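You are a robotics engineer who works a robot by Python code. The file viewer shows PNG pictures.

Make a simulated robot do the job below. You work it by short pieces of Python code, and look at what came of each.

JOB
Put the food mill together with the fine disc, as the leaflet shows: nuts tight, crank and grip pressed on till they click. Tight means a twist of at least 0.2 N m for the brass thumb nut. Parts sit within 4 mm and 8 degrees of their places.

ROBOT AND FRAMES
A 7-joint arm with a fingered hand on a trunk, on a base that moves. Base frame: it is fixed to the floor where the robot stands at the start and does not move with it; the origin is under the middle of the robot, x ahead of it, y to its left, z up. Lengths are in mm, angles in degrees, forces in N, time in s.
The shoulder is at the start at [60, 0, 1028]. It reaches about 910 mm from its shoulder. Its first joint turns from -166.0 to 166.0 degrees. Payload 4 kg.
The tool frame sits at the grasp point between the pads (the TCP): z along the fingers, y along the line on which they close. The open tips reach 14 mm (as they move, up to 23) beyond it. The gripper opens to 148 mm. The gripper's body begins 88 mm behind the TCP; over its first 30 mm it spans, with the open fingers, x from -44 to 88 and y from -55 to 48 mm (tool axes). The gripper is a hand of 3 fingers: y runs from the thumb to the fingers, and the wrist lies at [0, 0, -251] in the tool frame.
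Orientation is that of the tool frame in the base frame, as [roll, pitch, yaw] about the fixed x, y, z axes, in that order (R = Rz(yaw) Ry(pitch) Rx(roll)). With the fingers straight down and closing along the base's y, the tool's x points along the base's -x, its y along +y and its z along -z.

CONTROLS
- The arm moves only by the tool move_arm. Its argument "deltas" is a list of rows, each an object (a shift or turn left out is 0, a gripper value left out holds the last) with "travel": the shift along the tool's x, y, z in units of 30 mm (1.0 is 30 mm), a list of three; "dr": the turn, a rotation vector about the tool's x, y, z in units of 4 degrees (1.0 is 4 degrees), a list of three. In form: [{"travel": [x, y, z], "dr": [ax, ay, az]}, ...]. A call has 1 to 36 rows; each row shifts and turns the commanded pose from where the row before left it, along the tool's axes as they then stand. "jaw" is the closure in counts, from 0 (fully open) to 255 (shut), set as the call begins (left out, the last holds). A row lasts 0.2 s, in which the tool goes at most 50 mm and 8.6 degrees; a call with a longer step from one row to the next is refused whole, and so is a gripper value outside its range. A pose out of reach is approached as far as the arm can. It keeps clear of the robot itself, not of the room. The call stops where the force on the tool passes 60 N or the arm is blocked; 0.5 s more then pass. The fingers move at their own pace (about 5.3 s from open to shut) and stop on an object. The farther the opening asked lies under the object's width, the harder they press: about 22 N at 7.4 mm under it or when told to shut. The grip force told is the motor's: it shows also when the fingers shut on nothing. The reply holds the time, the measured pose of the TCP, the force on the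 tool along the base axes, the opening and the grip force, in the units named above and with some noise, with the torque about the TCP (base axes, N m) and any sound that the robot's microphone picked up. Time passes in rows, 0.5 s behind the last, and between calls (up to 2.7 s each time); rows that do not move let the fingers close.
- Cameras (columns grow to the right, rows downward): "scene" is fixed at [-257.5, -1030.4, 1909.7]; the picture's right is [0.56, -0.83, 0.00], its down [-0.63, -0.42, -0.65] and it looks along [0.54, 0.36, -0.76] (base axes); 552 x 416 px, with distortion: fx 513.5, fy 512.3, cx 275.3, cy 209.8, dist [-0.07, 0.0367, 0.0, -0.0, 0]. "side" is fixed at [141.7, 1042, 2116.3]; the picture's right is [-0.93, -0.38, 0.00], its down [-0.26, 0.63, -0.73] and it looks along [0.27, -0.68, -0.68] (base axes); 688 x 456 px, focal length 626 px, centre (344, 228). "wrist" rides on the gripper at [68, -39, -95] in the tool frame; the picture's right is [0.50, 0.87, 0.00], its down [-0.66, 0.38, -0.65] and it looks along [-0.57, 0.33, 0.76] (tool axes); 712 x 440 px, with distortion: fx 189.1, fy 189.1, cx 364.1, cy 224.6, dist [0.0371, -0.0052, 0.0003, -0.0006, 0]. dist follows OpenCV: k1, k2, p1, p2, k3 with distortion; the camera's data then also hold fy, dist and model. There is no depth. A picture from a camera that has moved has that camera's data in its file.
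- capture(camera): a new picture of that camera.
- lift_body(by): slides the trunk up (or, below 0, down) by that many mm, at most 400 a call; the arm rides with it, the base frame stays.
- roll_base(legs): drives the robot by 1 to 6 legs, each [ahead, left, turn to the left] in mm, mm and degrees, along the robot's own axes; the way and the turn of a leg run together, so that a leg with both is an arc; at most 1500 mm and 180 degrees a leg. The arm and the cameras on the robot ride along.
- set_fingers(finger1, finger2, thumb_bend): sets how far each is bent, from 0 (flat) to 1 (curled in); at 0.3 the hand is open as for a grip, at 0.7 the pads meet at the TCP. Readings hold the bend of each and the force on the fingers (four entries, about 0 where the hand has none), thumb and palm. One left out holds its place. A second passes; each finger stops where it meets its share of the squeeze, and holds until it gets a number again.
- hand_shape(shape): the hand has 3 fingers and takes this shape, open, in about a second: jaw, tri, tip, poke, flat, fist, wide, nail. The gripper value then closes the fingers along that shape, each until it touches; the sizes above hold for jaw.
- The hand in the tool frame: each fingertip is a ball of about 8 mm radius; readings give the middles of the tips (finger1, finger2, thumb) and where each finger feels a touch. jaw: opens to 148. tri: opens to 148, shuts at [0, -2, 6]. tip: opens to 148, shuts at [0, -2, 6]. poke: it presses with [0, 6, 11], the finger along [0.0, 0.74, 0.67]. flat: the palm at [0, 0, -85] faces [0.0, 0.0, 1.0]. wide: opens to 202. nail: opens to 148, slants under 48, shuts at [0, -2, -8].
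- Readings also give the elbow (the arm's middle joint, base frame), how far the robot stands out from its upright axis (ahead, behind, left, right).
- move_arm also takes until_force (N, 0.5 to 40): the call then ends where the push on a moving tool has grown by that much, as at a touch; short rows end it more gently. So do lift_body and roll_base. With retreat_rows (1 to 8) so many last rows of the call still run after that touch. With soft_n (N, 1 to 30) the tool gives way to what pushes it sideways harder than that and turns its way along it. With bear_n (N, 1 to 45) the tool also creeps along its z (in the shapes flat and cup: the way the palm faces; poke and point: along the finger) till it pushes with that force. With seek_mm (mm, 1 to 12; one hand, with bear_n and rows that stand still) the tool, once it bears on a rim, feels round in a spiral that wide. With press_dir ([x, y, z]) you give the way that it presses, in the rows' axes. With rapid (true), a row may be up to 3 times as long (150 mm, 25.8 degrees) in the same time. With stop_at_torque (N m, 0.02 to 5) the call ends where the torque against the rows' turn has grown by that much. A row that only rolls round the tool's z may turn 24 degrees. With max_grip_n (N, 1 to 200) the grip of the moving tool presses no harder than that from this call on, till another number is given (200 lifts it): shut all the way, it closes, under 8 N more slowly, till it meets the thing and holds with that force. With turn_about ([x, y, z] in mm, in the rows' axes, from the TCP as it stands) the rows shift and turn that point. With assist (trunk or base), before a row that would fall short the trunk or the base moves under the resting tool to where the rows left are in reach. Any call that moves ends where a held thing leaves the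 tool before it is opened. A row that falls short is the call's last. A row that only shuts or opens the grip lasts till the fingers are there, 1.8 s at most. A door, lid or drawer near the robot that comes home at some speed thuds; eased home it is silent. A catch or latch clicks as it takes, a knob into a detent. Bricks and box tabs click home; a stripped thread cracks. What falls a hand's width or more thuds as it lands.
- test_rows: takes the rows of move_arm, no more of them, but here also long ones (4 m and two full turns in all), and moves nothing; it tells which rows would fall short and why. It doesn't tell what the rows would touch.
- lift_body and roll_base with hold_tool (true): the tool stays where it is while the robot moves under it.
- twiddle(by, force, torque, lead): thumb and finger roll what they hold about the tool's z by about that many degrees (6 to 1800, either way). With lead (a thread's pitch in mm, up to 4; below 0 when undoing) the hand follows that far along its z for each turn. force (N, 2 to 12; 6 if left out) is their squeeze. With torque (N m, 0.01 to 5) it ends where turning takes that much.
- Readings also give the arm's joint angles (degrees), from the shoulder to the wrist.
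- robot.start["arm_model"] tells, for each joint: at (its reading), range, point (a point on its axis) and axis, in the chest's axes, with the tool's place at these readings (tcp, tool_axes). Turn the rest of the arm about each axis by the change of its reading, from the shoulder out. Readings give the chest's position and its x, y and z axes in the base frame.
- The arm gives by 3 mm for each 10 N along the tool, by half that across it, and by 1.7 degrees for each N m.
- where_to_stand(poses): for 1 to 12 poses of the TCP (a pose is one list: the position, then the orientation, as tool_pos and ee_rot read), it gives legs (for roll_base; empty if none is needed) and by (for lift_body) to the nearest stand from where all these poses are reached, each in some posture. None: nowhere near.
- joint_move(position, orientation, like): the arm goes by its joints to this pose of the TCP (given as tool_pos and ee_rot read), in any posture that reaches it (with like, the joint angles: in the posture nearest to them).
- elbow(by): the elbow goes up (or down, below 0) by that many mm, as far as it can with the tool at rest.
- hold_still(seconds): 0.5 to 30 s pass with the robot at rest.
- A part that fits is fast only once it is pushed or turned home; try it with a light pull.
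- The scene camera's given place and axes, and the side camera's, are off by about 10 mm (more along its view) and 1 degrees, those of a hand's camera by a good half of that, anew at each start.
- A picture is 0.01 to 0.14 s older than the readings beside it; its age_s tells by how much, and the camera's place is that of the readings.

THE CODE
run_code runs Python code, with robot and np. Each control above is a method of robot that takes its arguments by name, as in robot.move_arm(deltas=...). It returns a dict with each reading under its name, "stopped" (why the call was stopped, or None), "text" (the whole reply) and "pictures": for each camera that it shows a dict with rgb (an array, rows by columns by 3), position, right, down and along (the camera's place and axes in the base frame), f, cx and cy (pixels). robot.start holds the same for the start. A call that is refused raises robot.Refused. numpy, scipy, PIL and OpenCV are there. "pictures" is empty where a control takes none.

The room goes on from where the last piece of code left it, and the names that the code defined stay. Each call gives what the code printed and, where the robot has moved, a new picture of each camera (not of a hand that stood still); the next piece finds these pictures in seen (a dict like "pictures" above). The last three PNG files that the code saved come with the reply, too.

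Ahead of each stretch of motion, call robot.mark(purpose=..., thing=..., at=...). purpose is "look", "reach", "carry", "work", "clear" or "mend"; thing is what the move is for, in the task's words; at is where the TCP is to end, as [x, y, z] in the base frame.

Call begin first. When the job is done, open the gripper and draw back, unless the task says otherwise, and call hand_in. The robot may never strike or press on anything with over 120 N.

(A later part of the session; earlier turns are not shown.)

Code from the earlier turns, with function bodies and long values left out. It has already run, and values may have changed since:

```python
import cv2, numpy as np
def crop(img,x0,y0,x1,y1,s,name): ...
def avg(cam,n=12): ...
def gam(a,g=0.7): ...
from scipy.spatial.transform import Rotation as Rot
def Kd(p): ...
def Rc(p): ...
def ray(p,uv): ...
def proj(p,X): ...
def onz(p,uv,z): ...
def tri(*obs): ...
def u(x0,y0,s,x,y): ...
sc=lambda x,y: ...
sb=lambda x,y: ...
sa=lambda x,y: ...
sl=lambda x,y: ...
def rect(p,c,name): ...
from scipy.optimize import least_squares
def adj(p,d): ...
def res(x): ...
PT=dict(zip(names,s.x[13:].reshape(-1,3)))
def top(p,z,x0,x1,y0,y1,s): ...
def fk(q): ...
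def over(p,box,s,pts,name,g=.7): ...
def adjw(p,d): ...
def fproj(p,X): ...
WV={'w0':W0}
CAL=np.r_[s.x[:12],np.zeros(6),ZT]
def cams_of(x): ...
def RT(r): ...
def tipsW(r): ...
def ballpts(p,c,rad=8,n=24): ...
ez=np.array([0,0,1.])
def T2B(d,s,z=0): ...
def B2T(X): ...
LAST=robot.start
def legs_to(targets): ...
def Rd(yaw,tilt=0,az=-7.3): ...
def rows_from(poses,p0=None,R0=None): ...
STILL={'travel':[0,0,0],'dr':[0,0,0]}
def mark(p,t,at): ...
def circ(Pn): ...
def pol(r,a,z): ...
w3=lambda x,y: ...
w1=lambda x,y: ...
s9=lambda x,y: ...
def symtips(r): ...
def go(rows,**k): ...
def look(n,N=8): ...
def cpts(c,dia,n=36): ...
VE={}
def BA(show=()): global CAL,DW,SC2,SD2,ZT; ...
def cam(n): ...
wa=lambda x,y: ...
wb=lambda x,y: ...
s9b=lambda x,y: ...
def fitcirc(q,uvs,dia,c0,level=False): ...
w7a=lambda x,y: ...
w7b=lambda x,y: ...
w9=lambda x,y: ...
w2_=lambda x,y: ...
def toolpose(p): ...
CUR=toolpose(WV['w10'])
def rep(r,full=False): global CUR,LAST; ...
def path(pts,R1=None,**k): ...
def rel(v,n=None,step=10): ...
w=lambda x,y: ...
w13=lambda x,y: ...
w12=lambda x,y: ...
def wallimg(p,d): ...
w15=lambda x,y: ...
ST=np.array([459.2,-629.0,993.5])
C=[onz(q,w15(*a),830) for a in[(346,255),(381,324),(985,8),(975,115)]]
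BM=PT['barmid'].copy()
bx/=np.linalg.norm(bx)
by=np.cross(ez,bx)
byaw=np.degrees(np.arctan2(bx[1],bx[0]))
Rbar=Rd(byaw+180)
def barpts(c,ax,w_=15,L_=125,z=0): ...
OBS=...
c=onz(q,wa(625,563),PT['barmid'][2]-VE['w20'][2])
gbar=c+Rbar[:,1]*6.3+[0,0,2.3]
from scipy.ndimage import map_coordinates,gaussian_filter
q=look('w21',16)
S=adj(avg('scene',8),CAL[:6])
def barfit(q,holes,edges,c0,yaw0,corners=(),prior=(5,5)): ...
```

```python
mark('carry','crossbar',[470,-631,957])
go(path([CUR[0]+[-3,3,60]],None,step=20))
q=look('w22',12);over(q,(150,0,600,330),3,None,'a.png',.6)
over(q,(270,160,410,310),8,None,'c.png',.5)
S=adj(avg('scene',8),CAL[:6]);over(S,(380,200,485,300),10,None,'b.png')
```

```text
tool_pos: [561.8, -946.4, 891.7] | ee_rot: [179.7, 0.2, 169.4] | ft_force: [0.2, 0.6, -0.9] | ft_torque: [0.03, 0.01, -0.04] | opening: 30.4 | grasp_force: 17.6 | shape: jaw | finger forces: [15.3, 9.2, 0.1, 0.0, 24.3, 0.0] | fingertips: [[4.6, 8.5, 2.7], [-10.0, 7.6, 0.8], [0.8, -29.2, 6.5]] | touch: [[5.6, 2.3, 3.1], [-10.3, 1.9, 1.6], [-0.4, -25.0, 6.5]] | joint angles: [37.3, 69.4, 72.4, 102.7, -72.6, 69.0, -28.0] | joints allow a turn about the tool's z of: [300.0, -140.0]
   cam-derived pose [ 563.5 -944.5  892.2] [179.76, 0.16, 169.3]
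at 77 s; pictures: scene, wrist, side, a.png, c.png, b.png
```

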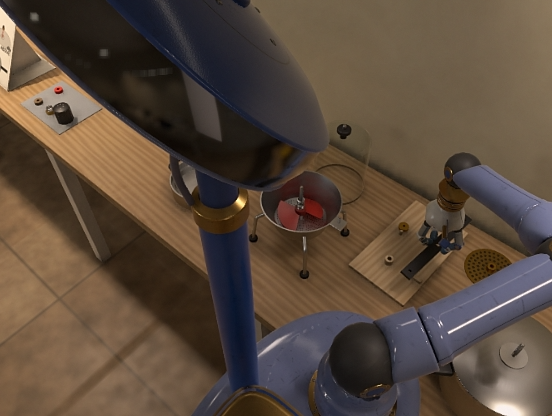

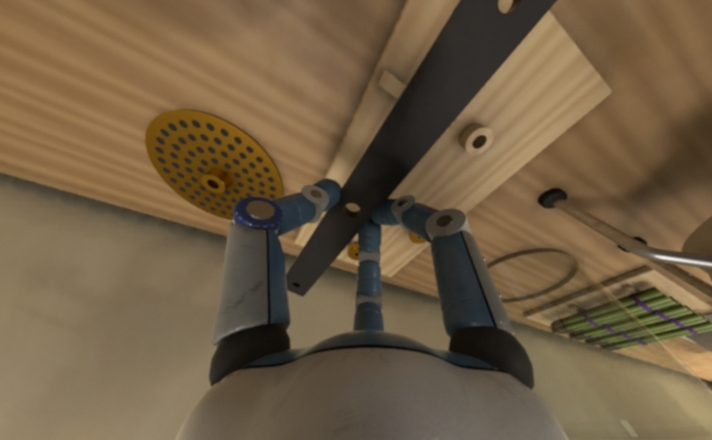

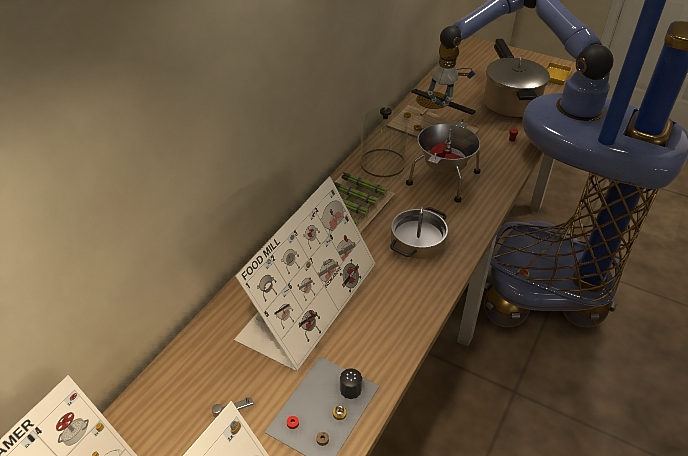

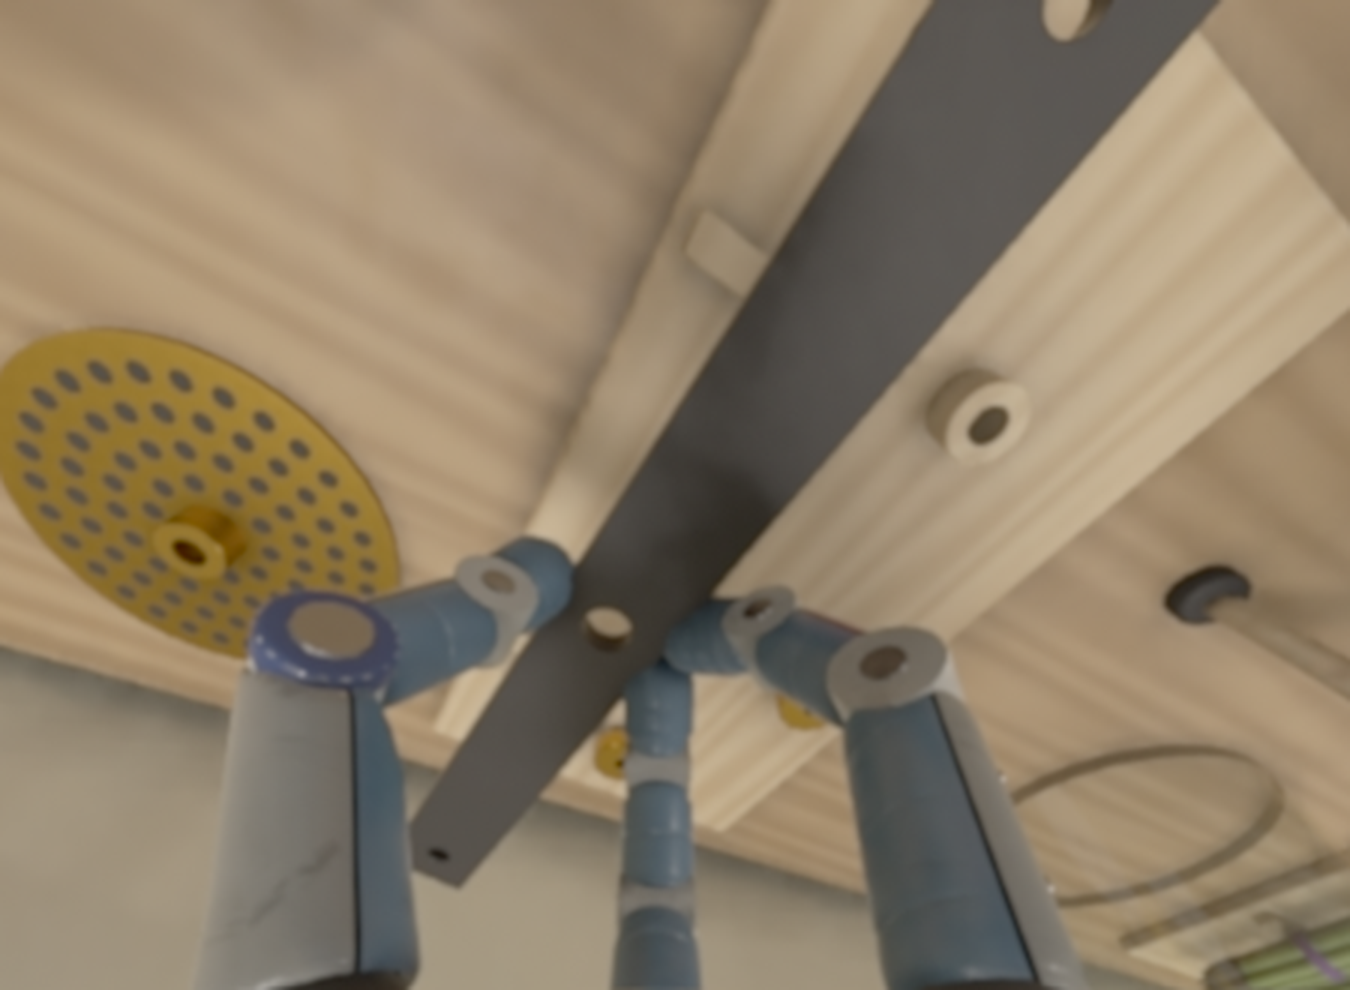

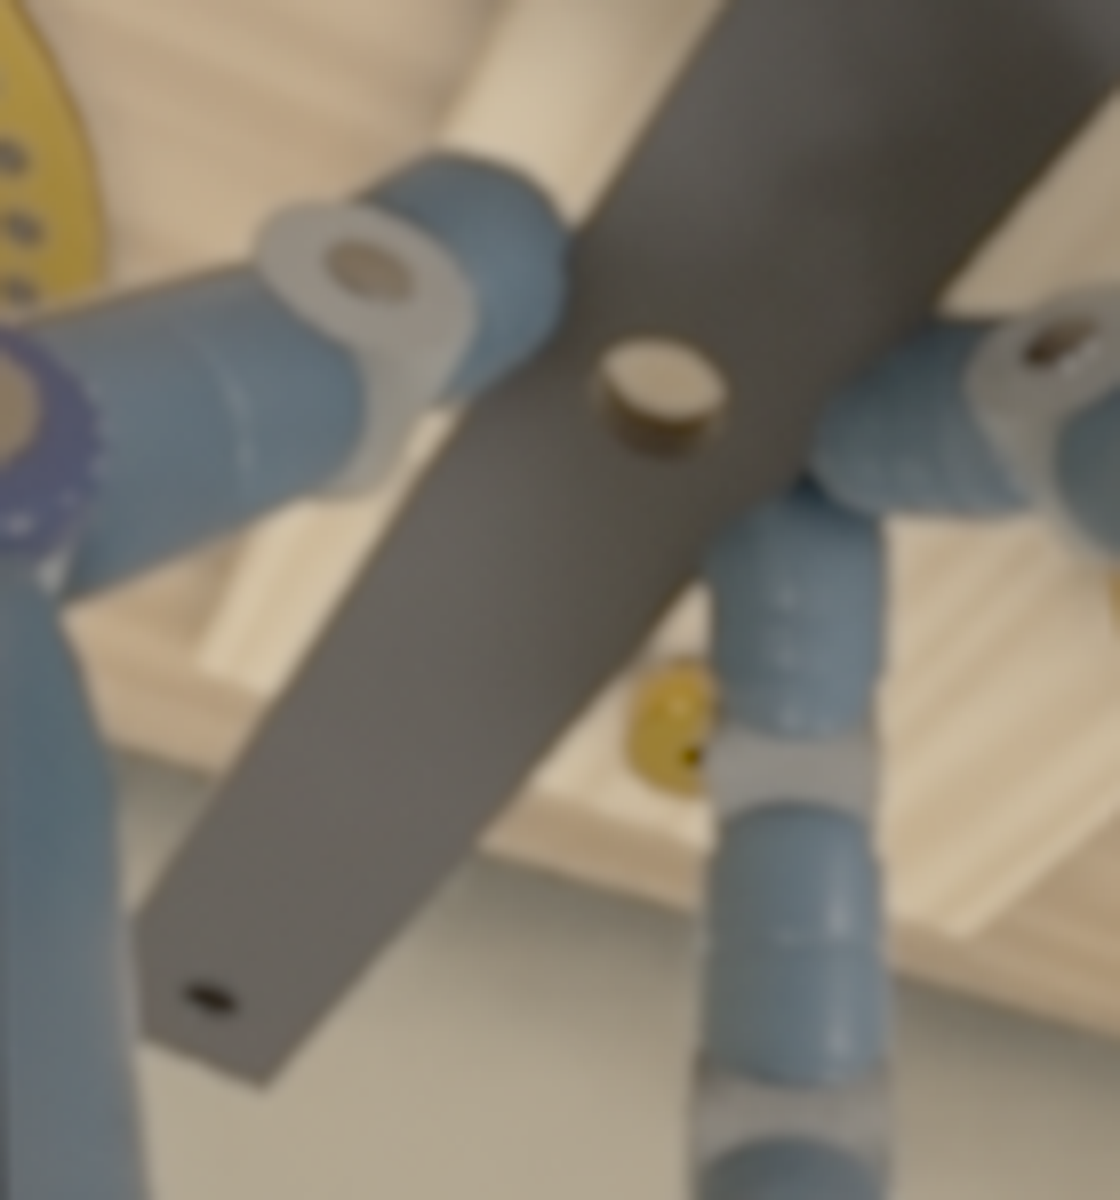

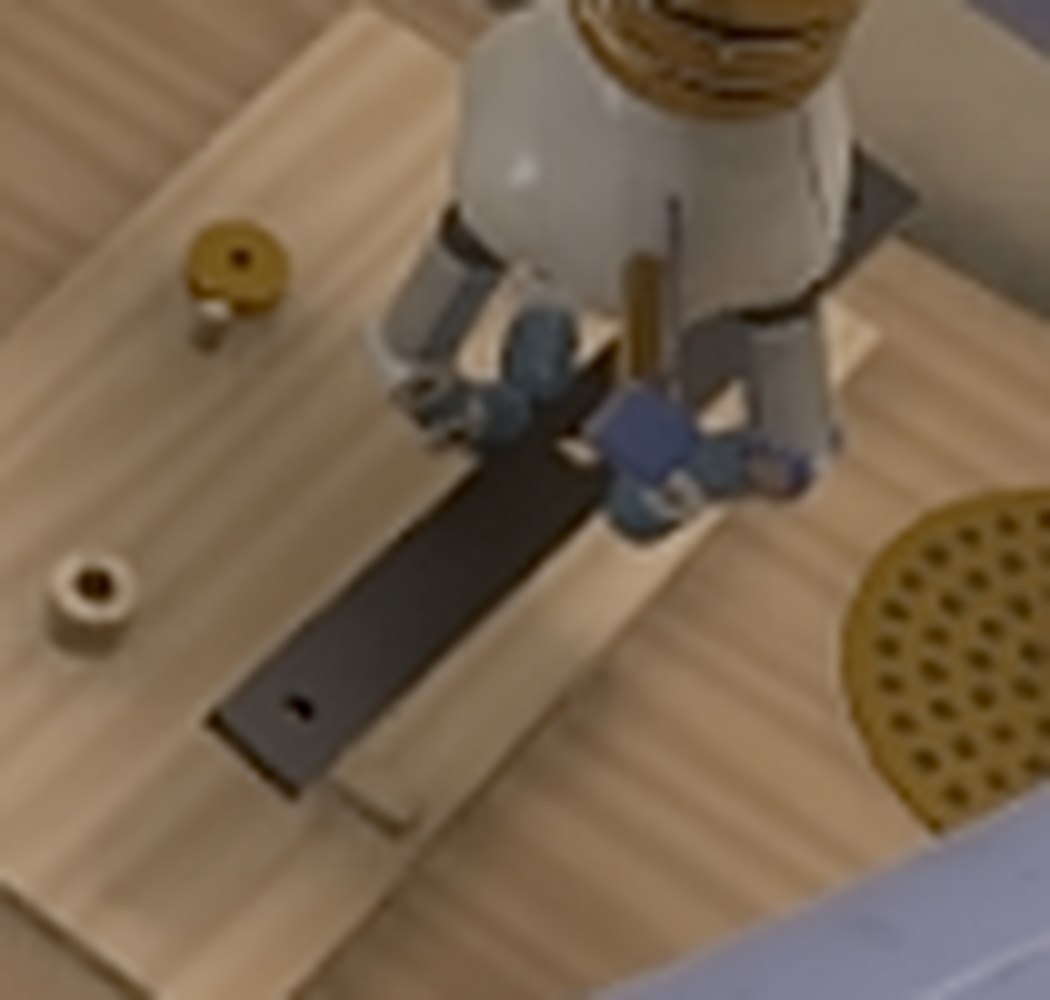

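```python
wc=lambda x,y:u(270,160,8,x,y)
def barfit(q,pts,edges,x0,S=None,spts=(),prior=(15,15)):
    def f(x):
        R=Rot.from_euler('xyz',x[3:6],degrees=True).as_matrix();r=[]
        for t,uv,sg in pts: r+=list((fproj(q,x[:3]+R@np.array(t,float))-uv)/sg)
        for t,uv in spts: r+=list((fproj(S,x[:3]+R@np.array(t,float))+x[6:8]-uv)/.35)
        for y,uv in edges:
            o,v=ray(q,uv);o=R.T@(o-x[:3]);v=R.T@v;r.append((max(np.sign(y)*(o-v*(o[2]-z)/v[2])[1] for z in(0,-5))-abs(y))/.3)
        return r+[(x[3]-x0[3])/prior[0],(x[4]-x0[4])/prior[1],x[6],x[7]]
    s=least_squares(f,np.r_[x0,0,0]);sd=np.sqrt(np.diag(np.linalg.inv(s.jac.T@s.jac)));print('bar',np.round(s.x,2).tolist(),'+-',sd,'cost',round(s.cost,1));return s.x[:6]
sx=lambda x,y:u(380,200,10,x,y)
x=barfit(q,[((0,0,0),wc(661,399),.4),((111.6,0,0),wc(210,997),.4),((-111.6,0,0),wa(1083,-8),1.5),((127,13,0),wc(265,1092),.6)],[(-13,wa(*a)) for a in[(934,0),(768,264),(740,305),(580,562)]]+[(-13,wc(135,915))]+[(13,wa(*a)) for a in[(1224,0),(1195,35),(716,592)]]+[(13,wc(478,845))],[563,-957,891,10,0,-15],S,
 [((-111.6,0,0),sx(299,709)),((-127,13,0),sx(211,711)),((-127,-13,0),sx(300,787)),((127,-13,0),sx(921,194))])
Rb_=Rot.from_euler('xyz',x[3:],degrees=True).as_matrix();BT=CUR[1].T@(x[:3]-CUR[0]);BR=CUR[1].T@Rb_;print(BT)
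sv=PT['studR']-PT['studL'];SYAW=np.degrees(np.arctan2(sv[1],sv[0]));SMID=(PT['studR']+PT['studL'])/2;print(SYAW,SMID,np.linalg.norm(sv))
def tool_for(c,yaw):
    R=Rot.from_euler('z',yaw,degrees=True).as_matrix()@BR.T;return np.array(c)-R@BT,R
p,R=tool_for([459,-629.2,1010],SYAW);print(p,Rot.from_matrix(R).as_euler('xyz',degrees=True))
rows=path([CUR[0]+[-25,25,150],p+[0,0,35],p],R,step=32,astep=6.5,blend=60,rspan=(.1,.85));print(len(rows),robot.test_rows(deltas=rows)['text'])
```

```text
bar [562.29, -956.95, 892.02, 14.48, 0.28, -13.73, -0.21, 0.04] +- [0.2 0.2 0.3 1.5 0.2 0.1 0.2 0.2] cost 85.4
[ -1.1 -12.4   0.1]
-97.43914925154164 [ 458.7 -629.4  949.9] 223.5229128001617
[ 471.1 -629.  1007. ] [-165.8   -0.3   85.6]
20 every row is in reach
fingertips at the last pose, as now bent (base frame): [[478.0, -625.0, 1001.0], [477.0, -640.0, 1003.0], [441.0, -627.0, 1007.0]]
at 77 s; pictures: scene, wrist, side
```

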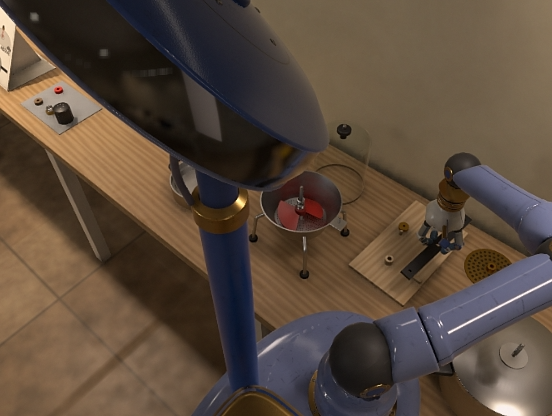

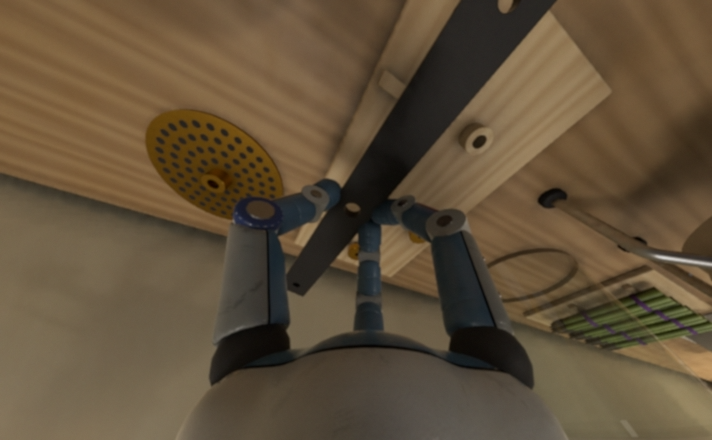

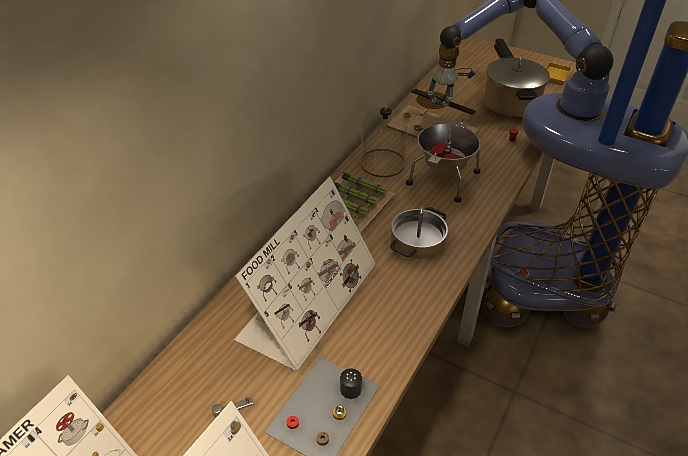

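```python
def edgepts(q,a,b,n=12,wd=3,ch=0):
    g=gaussian_filter(np.asarray(q['rgb'],float)[...,ch],.5);a=np.array(a);b=np.array(b);t=(b-a)/np.linalg.norm(b-a);nn=np.array([-t[1],t[0]]);out=[];ss=np.arange(-wd,wd+.01,.1)
    for f in np.linspace(0,1,n):
        c=a+(b-a)*f;pr=np.mean([map_coordinates(g,[(c[1]+k*t[1]+ss*nn[1]),(c[0]+k*t[0]+ss*nn[0])],order=3,mode='nearest') for k in(-1,0,1)],0)
        d=np.abs(np.gradient(pr));d=np.where(d>.6*d.max(),d,0);out.append(tuple(c+nn*(d*ss).sum()/d.sum()))
    return out
E22=[(-1,e) for e in edgepts(q,wa(925,15),wa(585,555),20)+edgepts(q,wc(440,450),wc(140,908),8)]+[(1,e) for e in edgepts(q,wa(1215,12),wa(725,582),20)+edgepts(q,wc(690,595),wc(280,1075),8)]
END22=edgepts(q,wc(165,1048),wc(250,1086),4)
q20=adjw(WV['w20'],DW)
E20=[(-1,e) for e in edgepts(q20,wa(858,20),wa(620,470),12)+edgepts(q20,wa(580,545),wa(447,785),10)]+[(1,e) for e in edgepts(q20,wa(1068,15),wa(515,803),24)]
END20=edgepts(q20,wa(450,797),wa(498,811),4)
def f(x):
    W,T,L,H=x[12:16];r=[]
    for qq,xx,E,EN,hs in((q,x[:6],E22,END22,[(0,wc(661,399)),(1,wc(210,997))]),(q20,x[6:12],E20,END20,[(0,wa(625,563)),(1,wa(485,786))])):
        R=Rot.from_euler('xyz',xx[3:],degrees=True).as_matrix()
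        for t,uv in hs:r+=list((fproj(qq,xx[:3]+R@[t*H,0,0])-uv)/.3)
        for sg,uv in E:
            o,v=ray(qq,uv);o=R.T@(o-xx[:3]);v=R.T@v;r.append((max(sg*(o-v*(o[2]-z)/v[2])[1] for z in(0,-T))-W)/.15)
        for uv in EN:
            o,v=ray(qq,uv);o=R.T@(o-xx[:3]);v=R.T@v;r.append(((o-v*o[2]/v[2])[0]-L)/.5)
    R=Rot.from_euler('xyz',x[3:6],degrees=True).as_matrix()
    r+=list((fproj(q,x[:3]+R@[0,0,-T/2])-wc(664,378))/.3)
    return r+[x[9]*5,x[10]*5,(H-111.7)*5,(T-5)/2]
s_=least_squares(f,np.r_[x,c,0,0,byaw,13,5,127,111.7],loss='soft_l1');print(np.round(s_.x,2).tolist(),s_.cost,np.sqrt(np.diag(np.linalg.inv(s_.jac.T@s_.jac))))
def bar3(x,W=13,T=5,L=127,dens=21):
    R=Rot.from_euler('xyz',x[3:6],degrees=True).as_matrix()
    Pn=[[t,s*W,0] for t in np.linspace(-L,L,dens) for s in(-1,1)]+[a for z in(0,-T) for cx,dd in((0,10.5),(111.7,7.5),(-111.7,7.5)) for a in cpts([cx,0,z],dd,16)]
    return x[:3]+np.array(Pn)@R.T
over(q,(270,160,410,310),8,bar3(s_.x[:6],*s_.x[12:15]),'a.png',.5);over(q,(450,0,570,60),8,bar3(s_.x[:6],*s_.x[12:15]),'c.png',.5)
over(S,(380,200,485,300),10,bar3(s_.x[:6],*s_.x[12:15])[:42],'b.png')
```

```text
[560.93, -956.59, 892.16, 6.92, -0.14, -13.79, 562.17, -953.67, 831.4, 0.02, 0.46, -10.83, 13.96, 1.22, 127.37, 111.68] 38.66724755538107 [0.6 0.1 0.7 1.5 0.1 0.1 0.6 0.2 0.9 0.2 0.2 0.1 0.2 0.8 0.6 0.2]
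at 77 s; pictures: a.png, c.png, b.png
```

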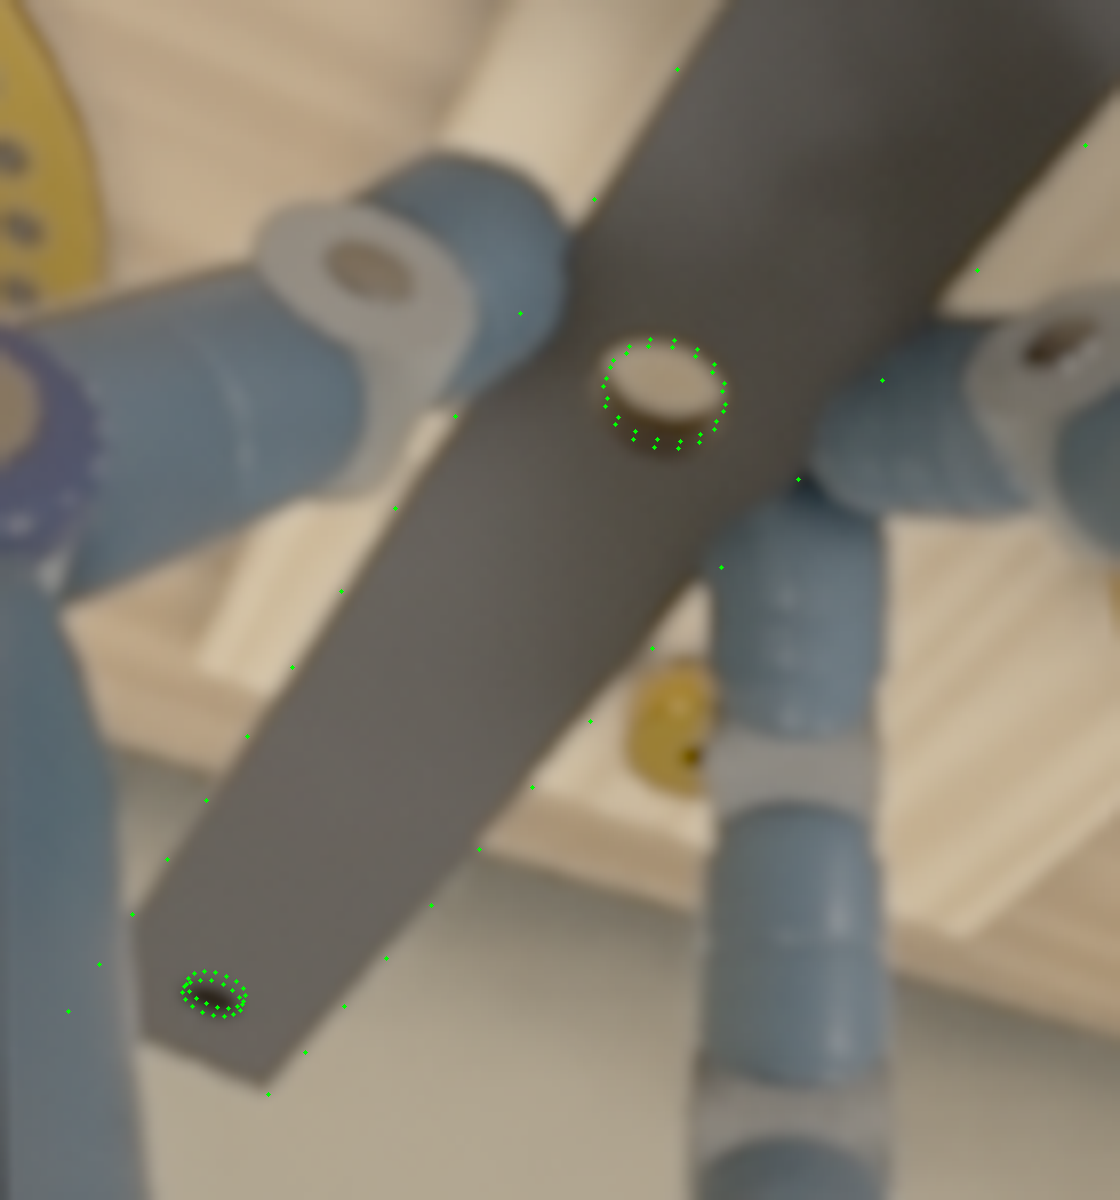

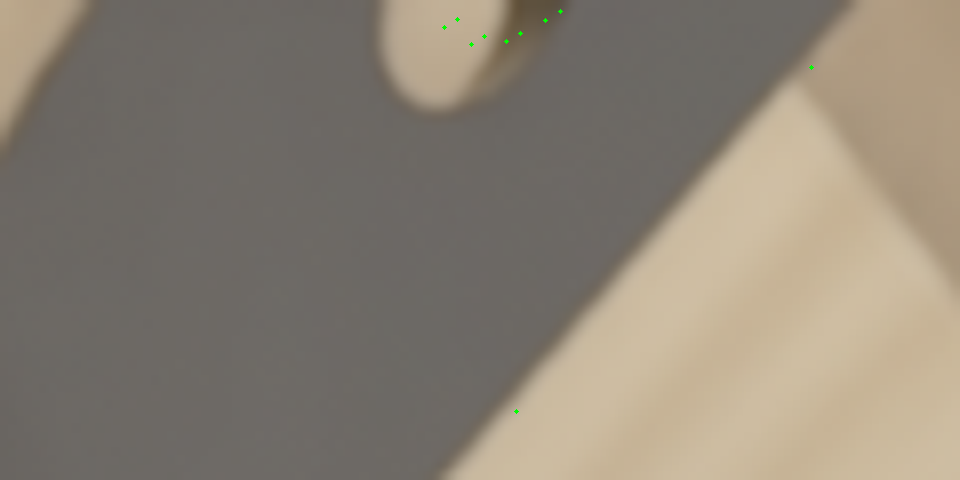

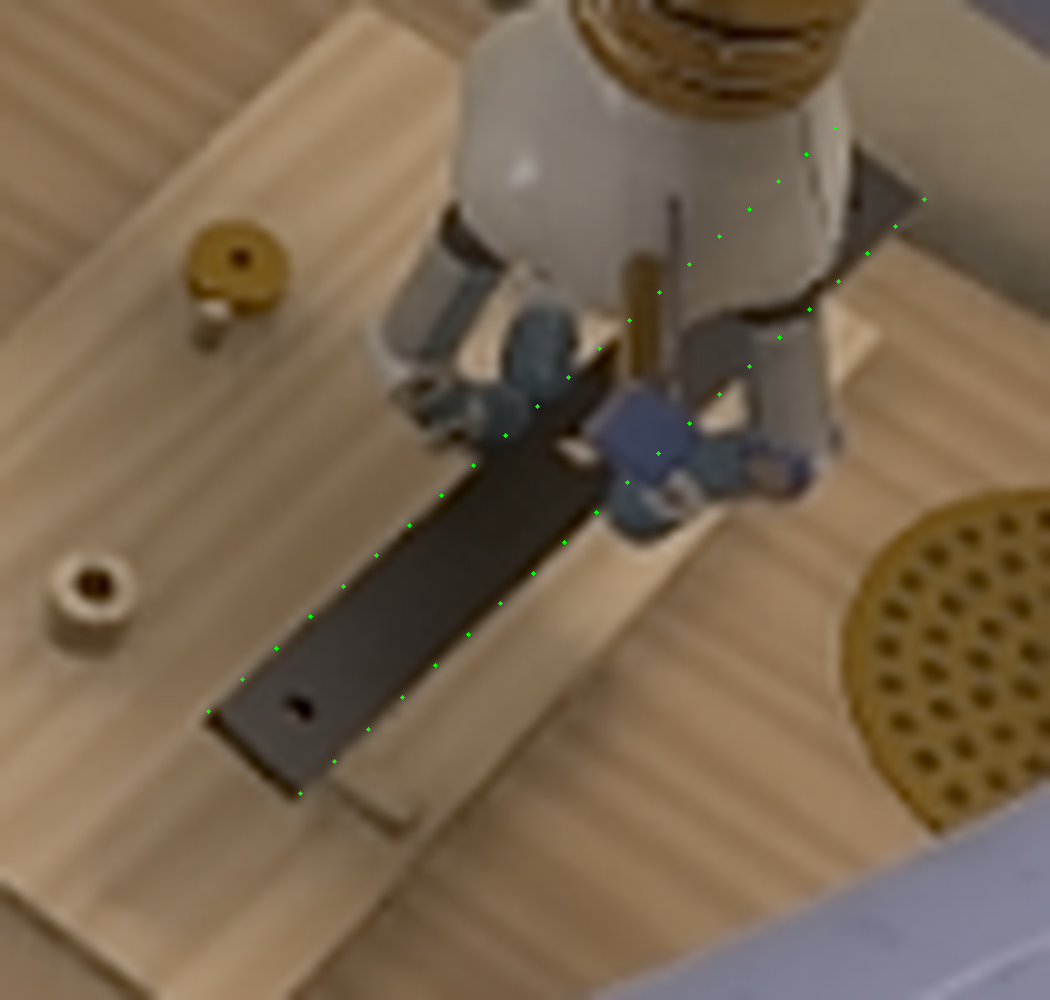

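```python
wn=lambda x,y:u(450,0,8,x,y)
NH=[wn(*a) for a in[(378,10),(383,65),(410,105),(445,114),(490,100),(530,65),(568,8)]]
def fitbar(q,E,hs,NH,x0,W0=13,rollp=(7.5,1.5)):
    def f(x):
        W,bias,rh=x[6:9];r=[];R=Rot.from_euler('xyz',x[3:6],degrees=True).as_matrix()
        for t,uv in hs:r+=list((fproj(q,x[:3]+R@[t*111.7,0,0])-uv)/.3)
        for sg,uv in E:
            o,v=ray(q,uv);o=R.T@(o-x[:3]);v=R.T@v;mmpp=abs(o[2]/v[2])*(v@(R.T@q['along']))/189;r.append(((max(sg*(o-v*(o[2]-z)/v[2])[1] for z in(0,-5))-W)/mmpp+bias)/.3)
        for uv in NH:
            o,v=ray(q,uv);o=R.T@(o-x[:3]);v=R.T@v;r.append((np.linalg.norm((o-v*o[2]/v[2])-[-111.7,0,0])-rh)/.15)
        return r+[(x[3]-rollp[0])/rollp[1],(W-W0)/.5,bias/.5,(rh-3.75)/.3]
    s=least_squares(f,np.r_[x0,13,0,3.75],loss='soft_l1');print(np.round(s.x,2).tolist(),round(s.cost,1),np.round(np.sqrt(np.diag(np.linalg.inv(s.jac.T@s.jac))),2).tolist());return s.x[:6]
x=fitbar(q,E22,[(0,wc(661,399)),(1,wc(210,997))],NH,x)
Rb_=Rot.from_euler('xyz',x[3:],degrees=True).as_matrix();BT=CUR[1].T@(x[:3]-CUR[0]);BR=CUR[1].T@Rb_;print(BT)
assert 3<x[3]<13
p,R=tool_for([459,-629.2,1010],SYAW)
go(path([CUR[0]+[-25,25,150],p+[0,0,35],p],R,step=32,astep=6.5,blend=60,rspan=(.1,.85)))
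def barnow(): return np.r_[CUR[0]+CUR[1]@BT,Rot.from_matrix(CUR[1]@BR).as_euler('xyz',degrees=True)]
def barviews(n):
    q=look(n,12);ex=np.vstack([bar3(barnow())]+[PT[k] for k in('studL','studLtop','studR','studRtop')]+[ST])
    over(q,(270,160,410,310),8,ex,'a.png',.6);over(q,(400,0,570,120),7,ex,'b.png',.6);return q
q=barviews('w23')
S=adj(avg('scene',8),CAL[:6]);over(S,(250,150,360,240),10,np.vstack([bar3(barnow())[:42],PT['studRtop'],ST]),'c.png')
```

```text
[562.56, -956.36, 890.29, 13.79, -0.61, -13.94, 14.7, 0.46, 3.97] 12.7 [0.2, 0.14, 0.23, 0.91, 0.2, 0.07, 0.15, 0.23, 0.12]
[ -1.3 -11.8   1.8]
Traceback (most recent call last):
  File "code42", line 16, in <module>
    assert 3<x[3]<13
           ^^^^^^^^^
AssertionError
at 77 s; pictures: none, as the robot has not moved
```

```python
x=fitbar(q,E22,[(0,wc(661,399)),(1,wc(210,997))],NH,x,W0=14,rollp=(10,.2))
Rb_=Rot.from_euler('xyz',x[3:],degrees=True).as_matrix();BT=CUR[1].T@(x[:3]-CUR[0]);BR=CUR[1].T@Rb_;print(BT)
p,R=tool_for([459,-629.2,1010],SYAW)
go(path([CUR[0]+[-25,25,150],p+[0,0,35],p],R,step=32,astep=6.5,blend=60,rspan=(.1,.85)))
def barnow(): return np.r_[CUR[0]+CUR[1]@BT,Rot.from_matrix(CUR[1]@BR).as_euler('xyz',degrees=True)]
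def barviews(n):
    q=look(n,12);ex=np.vstack([bar3(barnow(),14.5,6)]+[PT[k] for k in('studL','studLtop','studR','studRtop')]+[ST])
    over(q,(270,160,410,310),8,ex,'a.png',.6);over(q,(400,0,570,120),7,ex,'b.png',.6);return q
q=barviews('w23');print(barnow())
S=adj(avg('scene',8),CAL[:6]);over(S,(250,150,360,240),10,np.vstack([bar3(barnow(),14.5)[:42],PT['studRtop'],ST]),'c.png')
```

```text
[562.92, -956.04, 890.3, 10.1, -0.48, -13.89, 14.8, 0.37, 3.69] 14.7 [0.33, 0.21, 0.41, 0.23, 0.33, 0.12, 0.23, 0.3, 0.09]
[ -1.6 -11.4   1.8]
tool_pos: [470.9, -628.4, 1009.2] | ee_rot: [-170.3, -0.6, 85.5] | ft_force: [0.2, -0.2, -1.2] | ft_torque: [-0.04, -0.06, -0.02] | opening: 31.2 | grasp_force: 18.6 | shape: jaw | finger forces: [13.9, 9.9, 0.0, 0.1, 23.8, 0.1] | fingertips: [[4.6, 8.5, 2.7], [-10.7, 6.3, 1.8], [0.4, -29.9, 6.3]] | touch: [[5.2, 3.0, 2.8], [-10.6, 1.7, 1.9], [-0.2, -24.0, 6.1]] | joint angles: [-9.5, 54.2, 63.4, 81.9, -39.2, 76.3, 70.8] | joints allow a turn about the tool's z of: [160.0, -260.0]
   cam-derived pose [ 471.9 -628.2 1008.8] [-170.28, -0.57, 85.6]
[ 460.2 -628.9 1008.9    0.1   -0.3  -97.5]
at 82 s; pictures: scene, wrist, side, a.png, b.png, c.png
```

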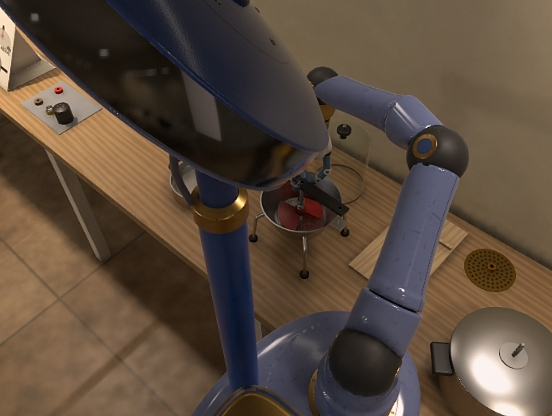

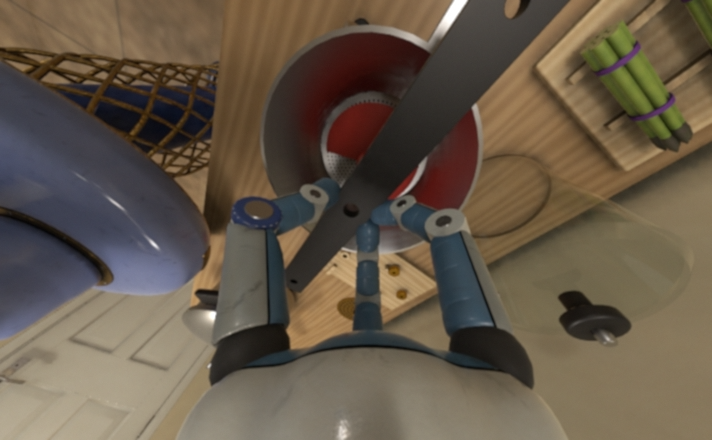

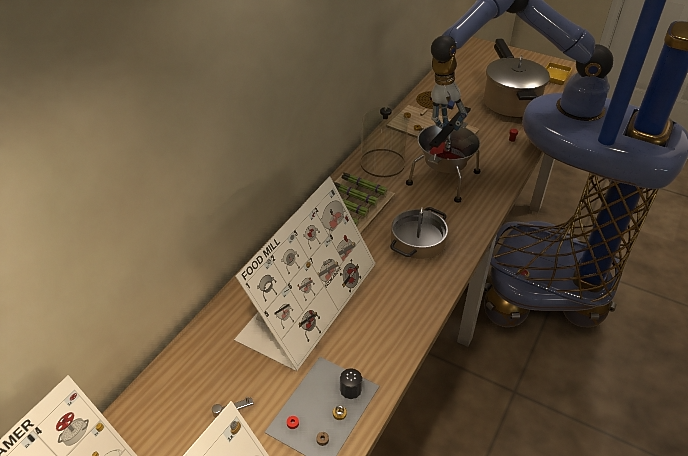

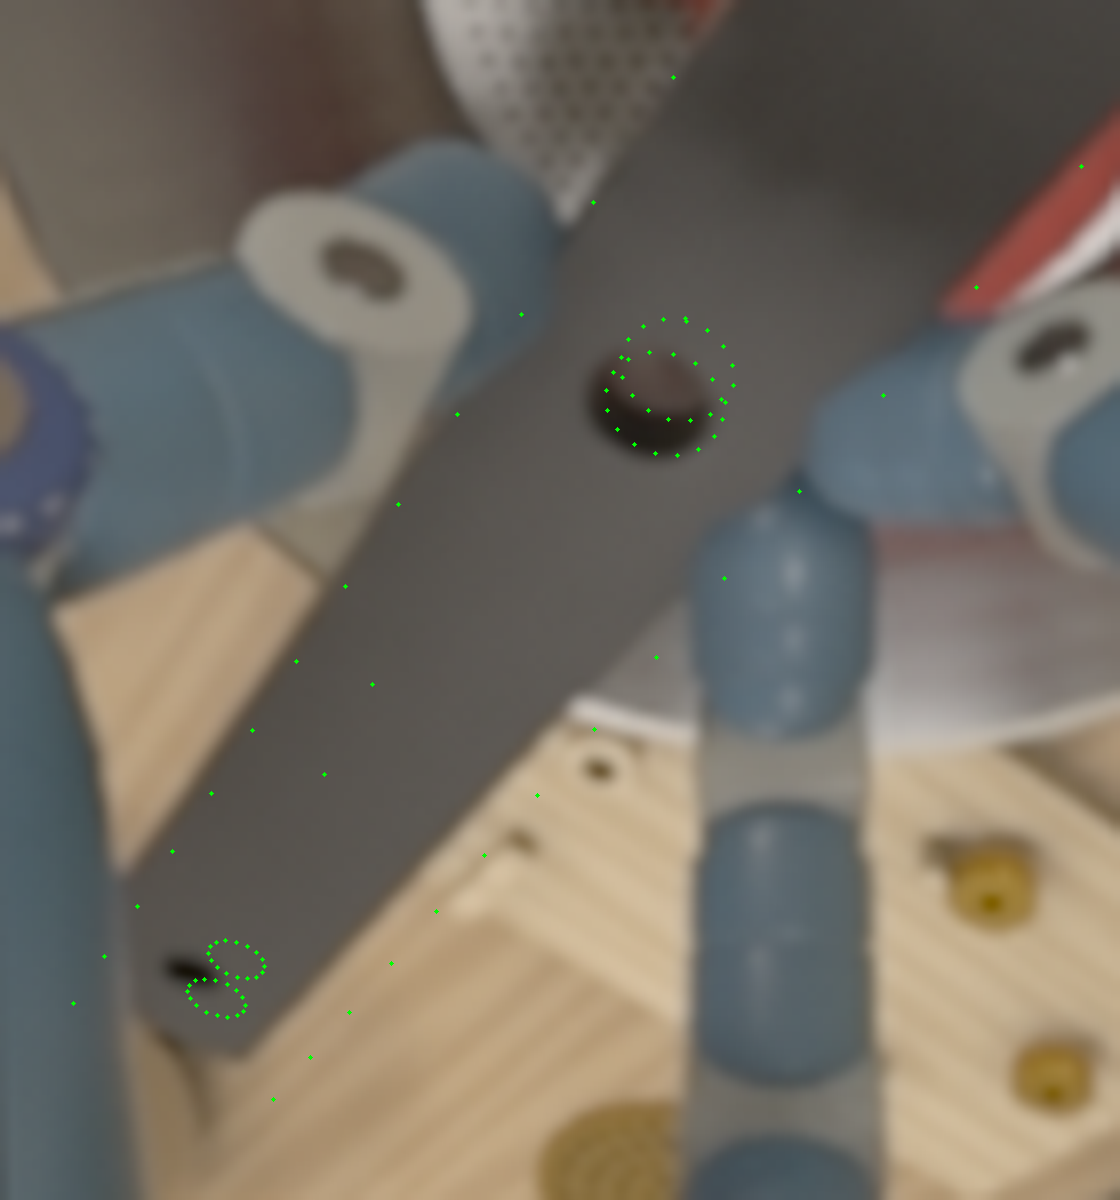

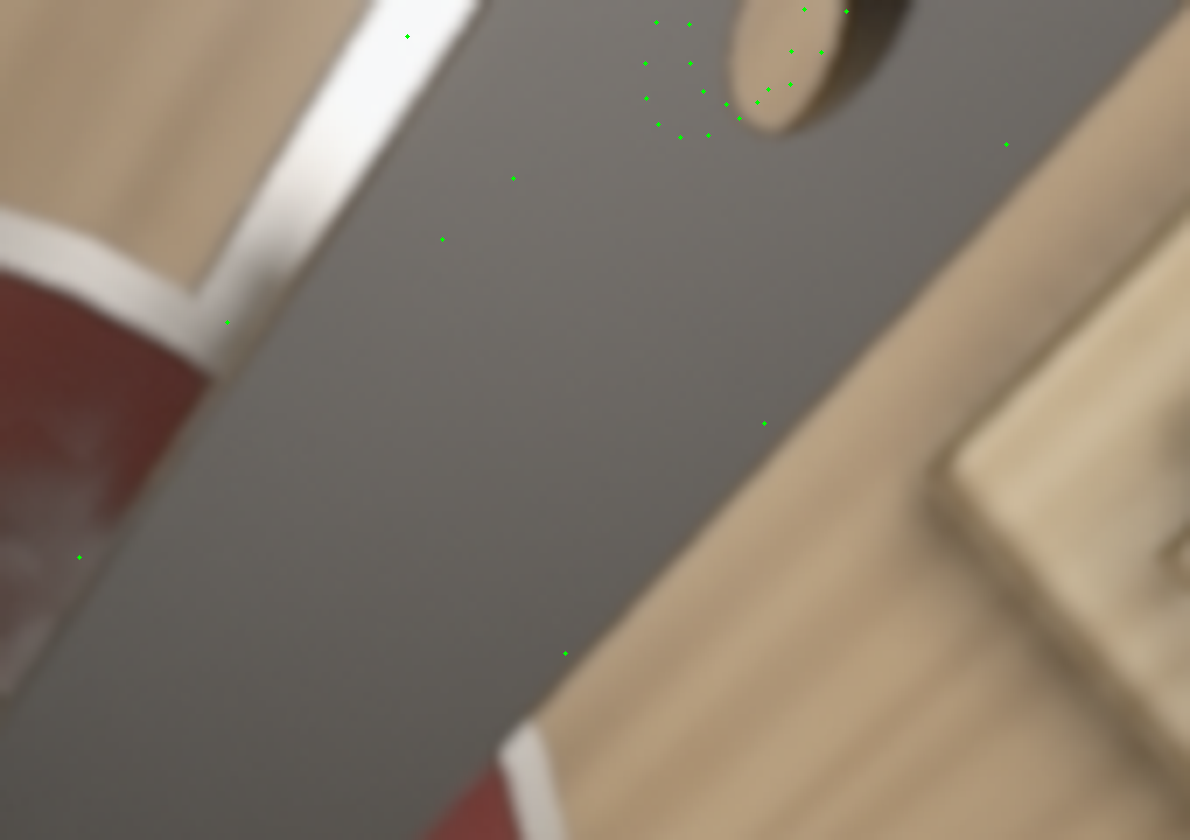

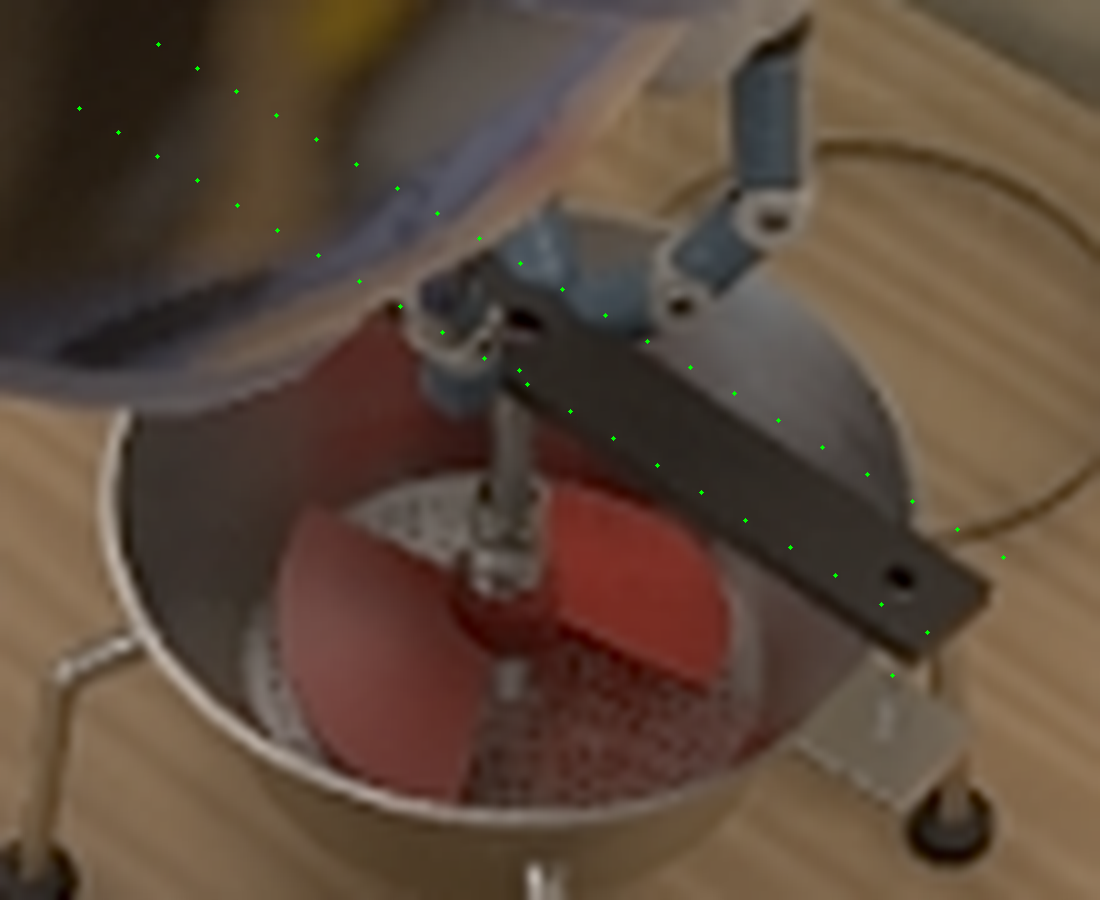

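```python
wn=lambda x,y:u(400,0,7,x,y);sx=lambda x,y:u(250,150,10,x,y)
E=[(-1,e) for e in edgepts(q,wn(480,15),wn(300,275),8)+edgepts(q,wc(385,490),wc(135,860),8)]+[(1,e) for e in edgepts(q,wn(1165,15),wn(545,700),16)+edgepts(q,wc(560,725),wc(260,1040),8)]
NH=[wn(*a) for a in[(738,10),(727,70),(745,122),(785,137),(840,112),(885,62),(912,8)]]
x=fitbar(q,E,[(0,wc(649,405)),(1,wc(191,971))],NH,barnow(),W0=14.7,rollp=(0,3))
print('scene hole pred',(proj(S,x[:3]+Rot.from_euler('xyz',x[3:],degrees=True).apply([[111.7,0,0],[0,0,0]]))+.5-[250,150])*10,'stud',(proj(S,[PT['studR'],PT['studRtop']])+.5-[250,150])*10)
w7_=lambda x,y:u(310,130,7,x,y)
OBS+=[('nut1','w23',wc(992,902),.5),('nut2','w23',wc(1053,1093),.5),('holder','w23',wc(598,769),.5),('holder','w20',wa(1055,457),.5),('holder','w22',wa(988,425),.5),('holder','w16',w2_(55,99),1),('holder','w14',w(861,768),.5),('holder','w18',w7_(249,783),.5),
('nut1','w18',w7_(580,845),.5),('nut2','w18',w7_(639,986),.5),('studRtop','w18',w7_(90,817),.5),('st','w14',w(465,543),.5),('st','w19',w7_(416,1043),1),('bh','w14',w(466,323),.5),('bh','w18',w7_(400,170),.5),('bh','w19',w7_(408,445),1),('studLtop','w18',(460.5,24.5),1),('studLtop','w14',(305,3.5),2)]
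BA(('st','bh','studL','studR','w18','w19','w23'))
print('rim',fitcirc(q,[wn(*a) for a in[(0,205),(95,232),(190,292),(540,735),(565,835)]]+[wc(*a) for a in[(600,728),(690,748),(880,752),(1100,728)]]+edgepts(q,(262.5,105),(262.5,125),2)+edgepts(q,(290,60),(300,51),2)+edgepts(q,(483,150),(483,160),2),198,[458,-630,951],True))
```

```text
[459.16, -629.26, 1009.55, 3.32, 1.1, -99.08, 14.74, 0.49, 3.93] 3.9 [0.1, 0.18, 0.22, 0.72, 0.2, 0.04, 0.14, 0.21, 0.08]
scene hole pred [[899.7 577.7]
 [522.6 324.9]] stud [[884.5 728.8]
 [892.5 675. ]]
cost 50.1 [5.13, 4.32, -15.2, -0.56, 1.06, -0.67, 3.3, -3.01, -9.3, -0.33, 0.25, 0.19, -1.2, 2.57, -11.47, -0.25, -0.55, -0.06, 800.46]
st [ 459.1 -628.4  995.2] [ 240.6 -565.   995.2]
bh [ 459.2 -628.6  913.9] [ 240.7 -565.1  913.9]
studL [ 473.2 -518.6  950. ] [ 240.6 -454.3  950. ]
studR [ 444.1 -740.6  949.9] [ 240.  -678.1  949.9]
w18 [0.65, -0.3, -0.91, -0.0, -0.05, 0.06]
w19 [-0.21, 0.12, -0.07, 0.01, 0.01, -0.0]
w23 [0.02, -0.03, -0.03, 0.0, -0.0, -0.01]
rim (array([ 460. , -628.9,  950.9]), array([0., 0.]), np.float64(0.8935647935066254))
at 82 s; pictures: none, as the robot has not moved
```

```python
def setbar(x):
    global BT,BR
    BT=CUR[1].T@(x[:3]-CUR[0]);BR=CUR[1].T@Rot.from_euler('xyz',x[3:],degrees=True).as_matrix()
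x[3]=2;setbar(x)
sv=PT['studR']-PT['studL'];SYAW=np.degrees(np.arctan2(sv[1],sv[0]));SMID=(PT['studR']+PT['studL'])/2;print(SYAW,SMID)
p,R=tool_for([459.1,-629.1,1004],SYAW)
rows=path([p],R,step=4,astep=1.5);rows+=rows_from([(p-[0,0,3*i],R) for i in range(1,9)],p,R)
go(rows,until_force=2.5)
q=barviews('w24');print(barnow())
S=adj(avg('scene',8),CAL[:6]);over(S,(250,150,360,240),10,np.vstack([bar3(barnow(),14.5)[:42],PT['studRtop'],ST]),'c.png')
```

```text
-97.45006740904442 [ 458.7 -629.6  949.9]
tool_pos: [470.3, -627.7, 980.9] | ee_rot: [-168.0, 0.3, 87.3] | ft_force: [-0.2, -0.4, -0.9] | ft_torque: [-0.01, 0.0, -0.01] | opening: 31.2 | grasp_force: 17.7 | shape: jaw | finger forces: [14.0, 10.0, 0.0, 0.0, 23.7, 0.0] | fingertips: [[4.6, 8.5, 2.7], [-10.7, 6.3, 1.8], [0.4, -29.9, 6.3]] | touch: [[4.6, 2.8, 3.2], [-10.2, 1.1, 2.4], [0.7, -25.0, 5.5]] | joint angles: [-10.6, 58.4, 62.5, 80.6, -40.7, 76.6, 69.3] | joints allow a turn about the tool's z of: [160.0, -250.0]
   cam-derived pose [ 470.6 -628.7  979.5] [-168.01, 0.32, 87.18]
[ 458.  -630.2  980.8   -0.2    0.   -97.5]
at 84 s; pictures: scene, wrist, side, a.png, b.png, c.png
```

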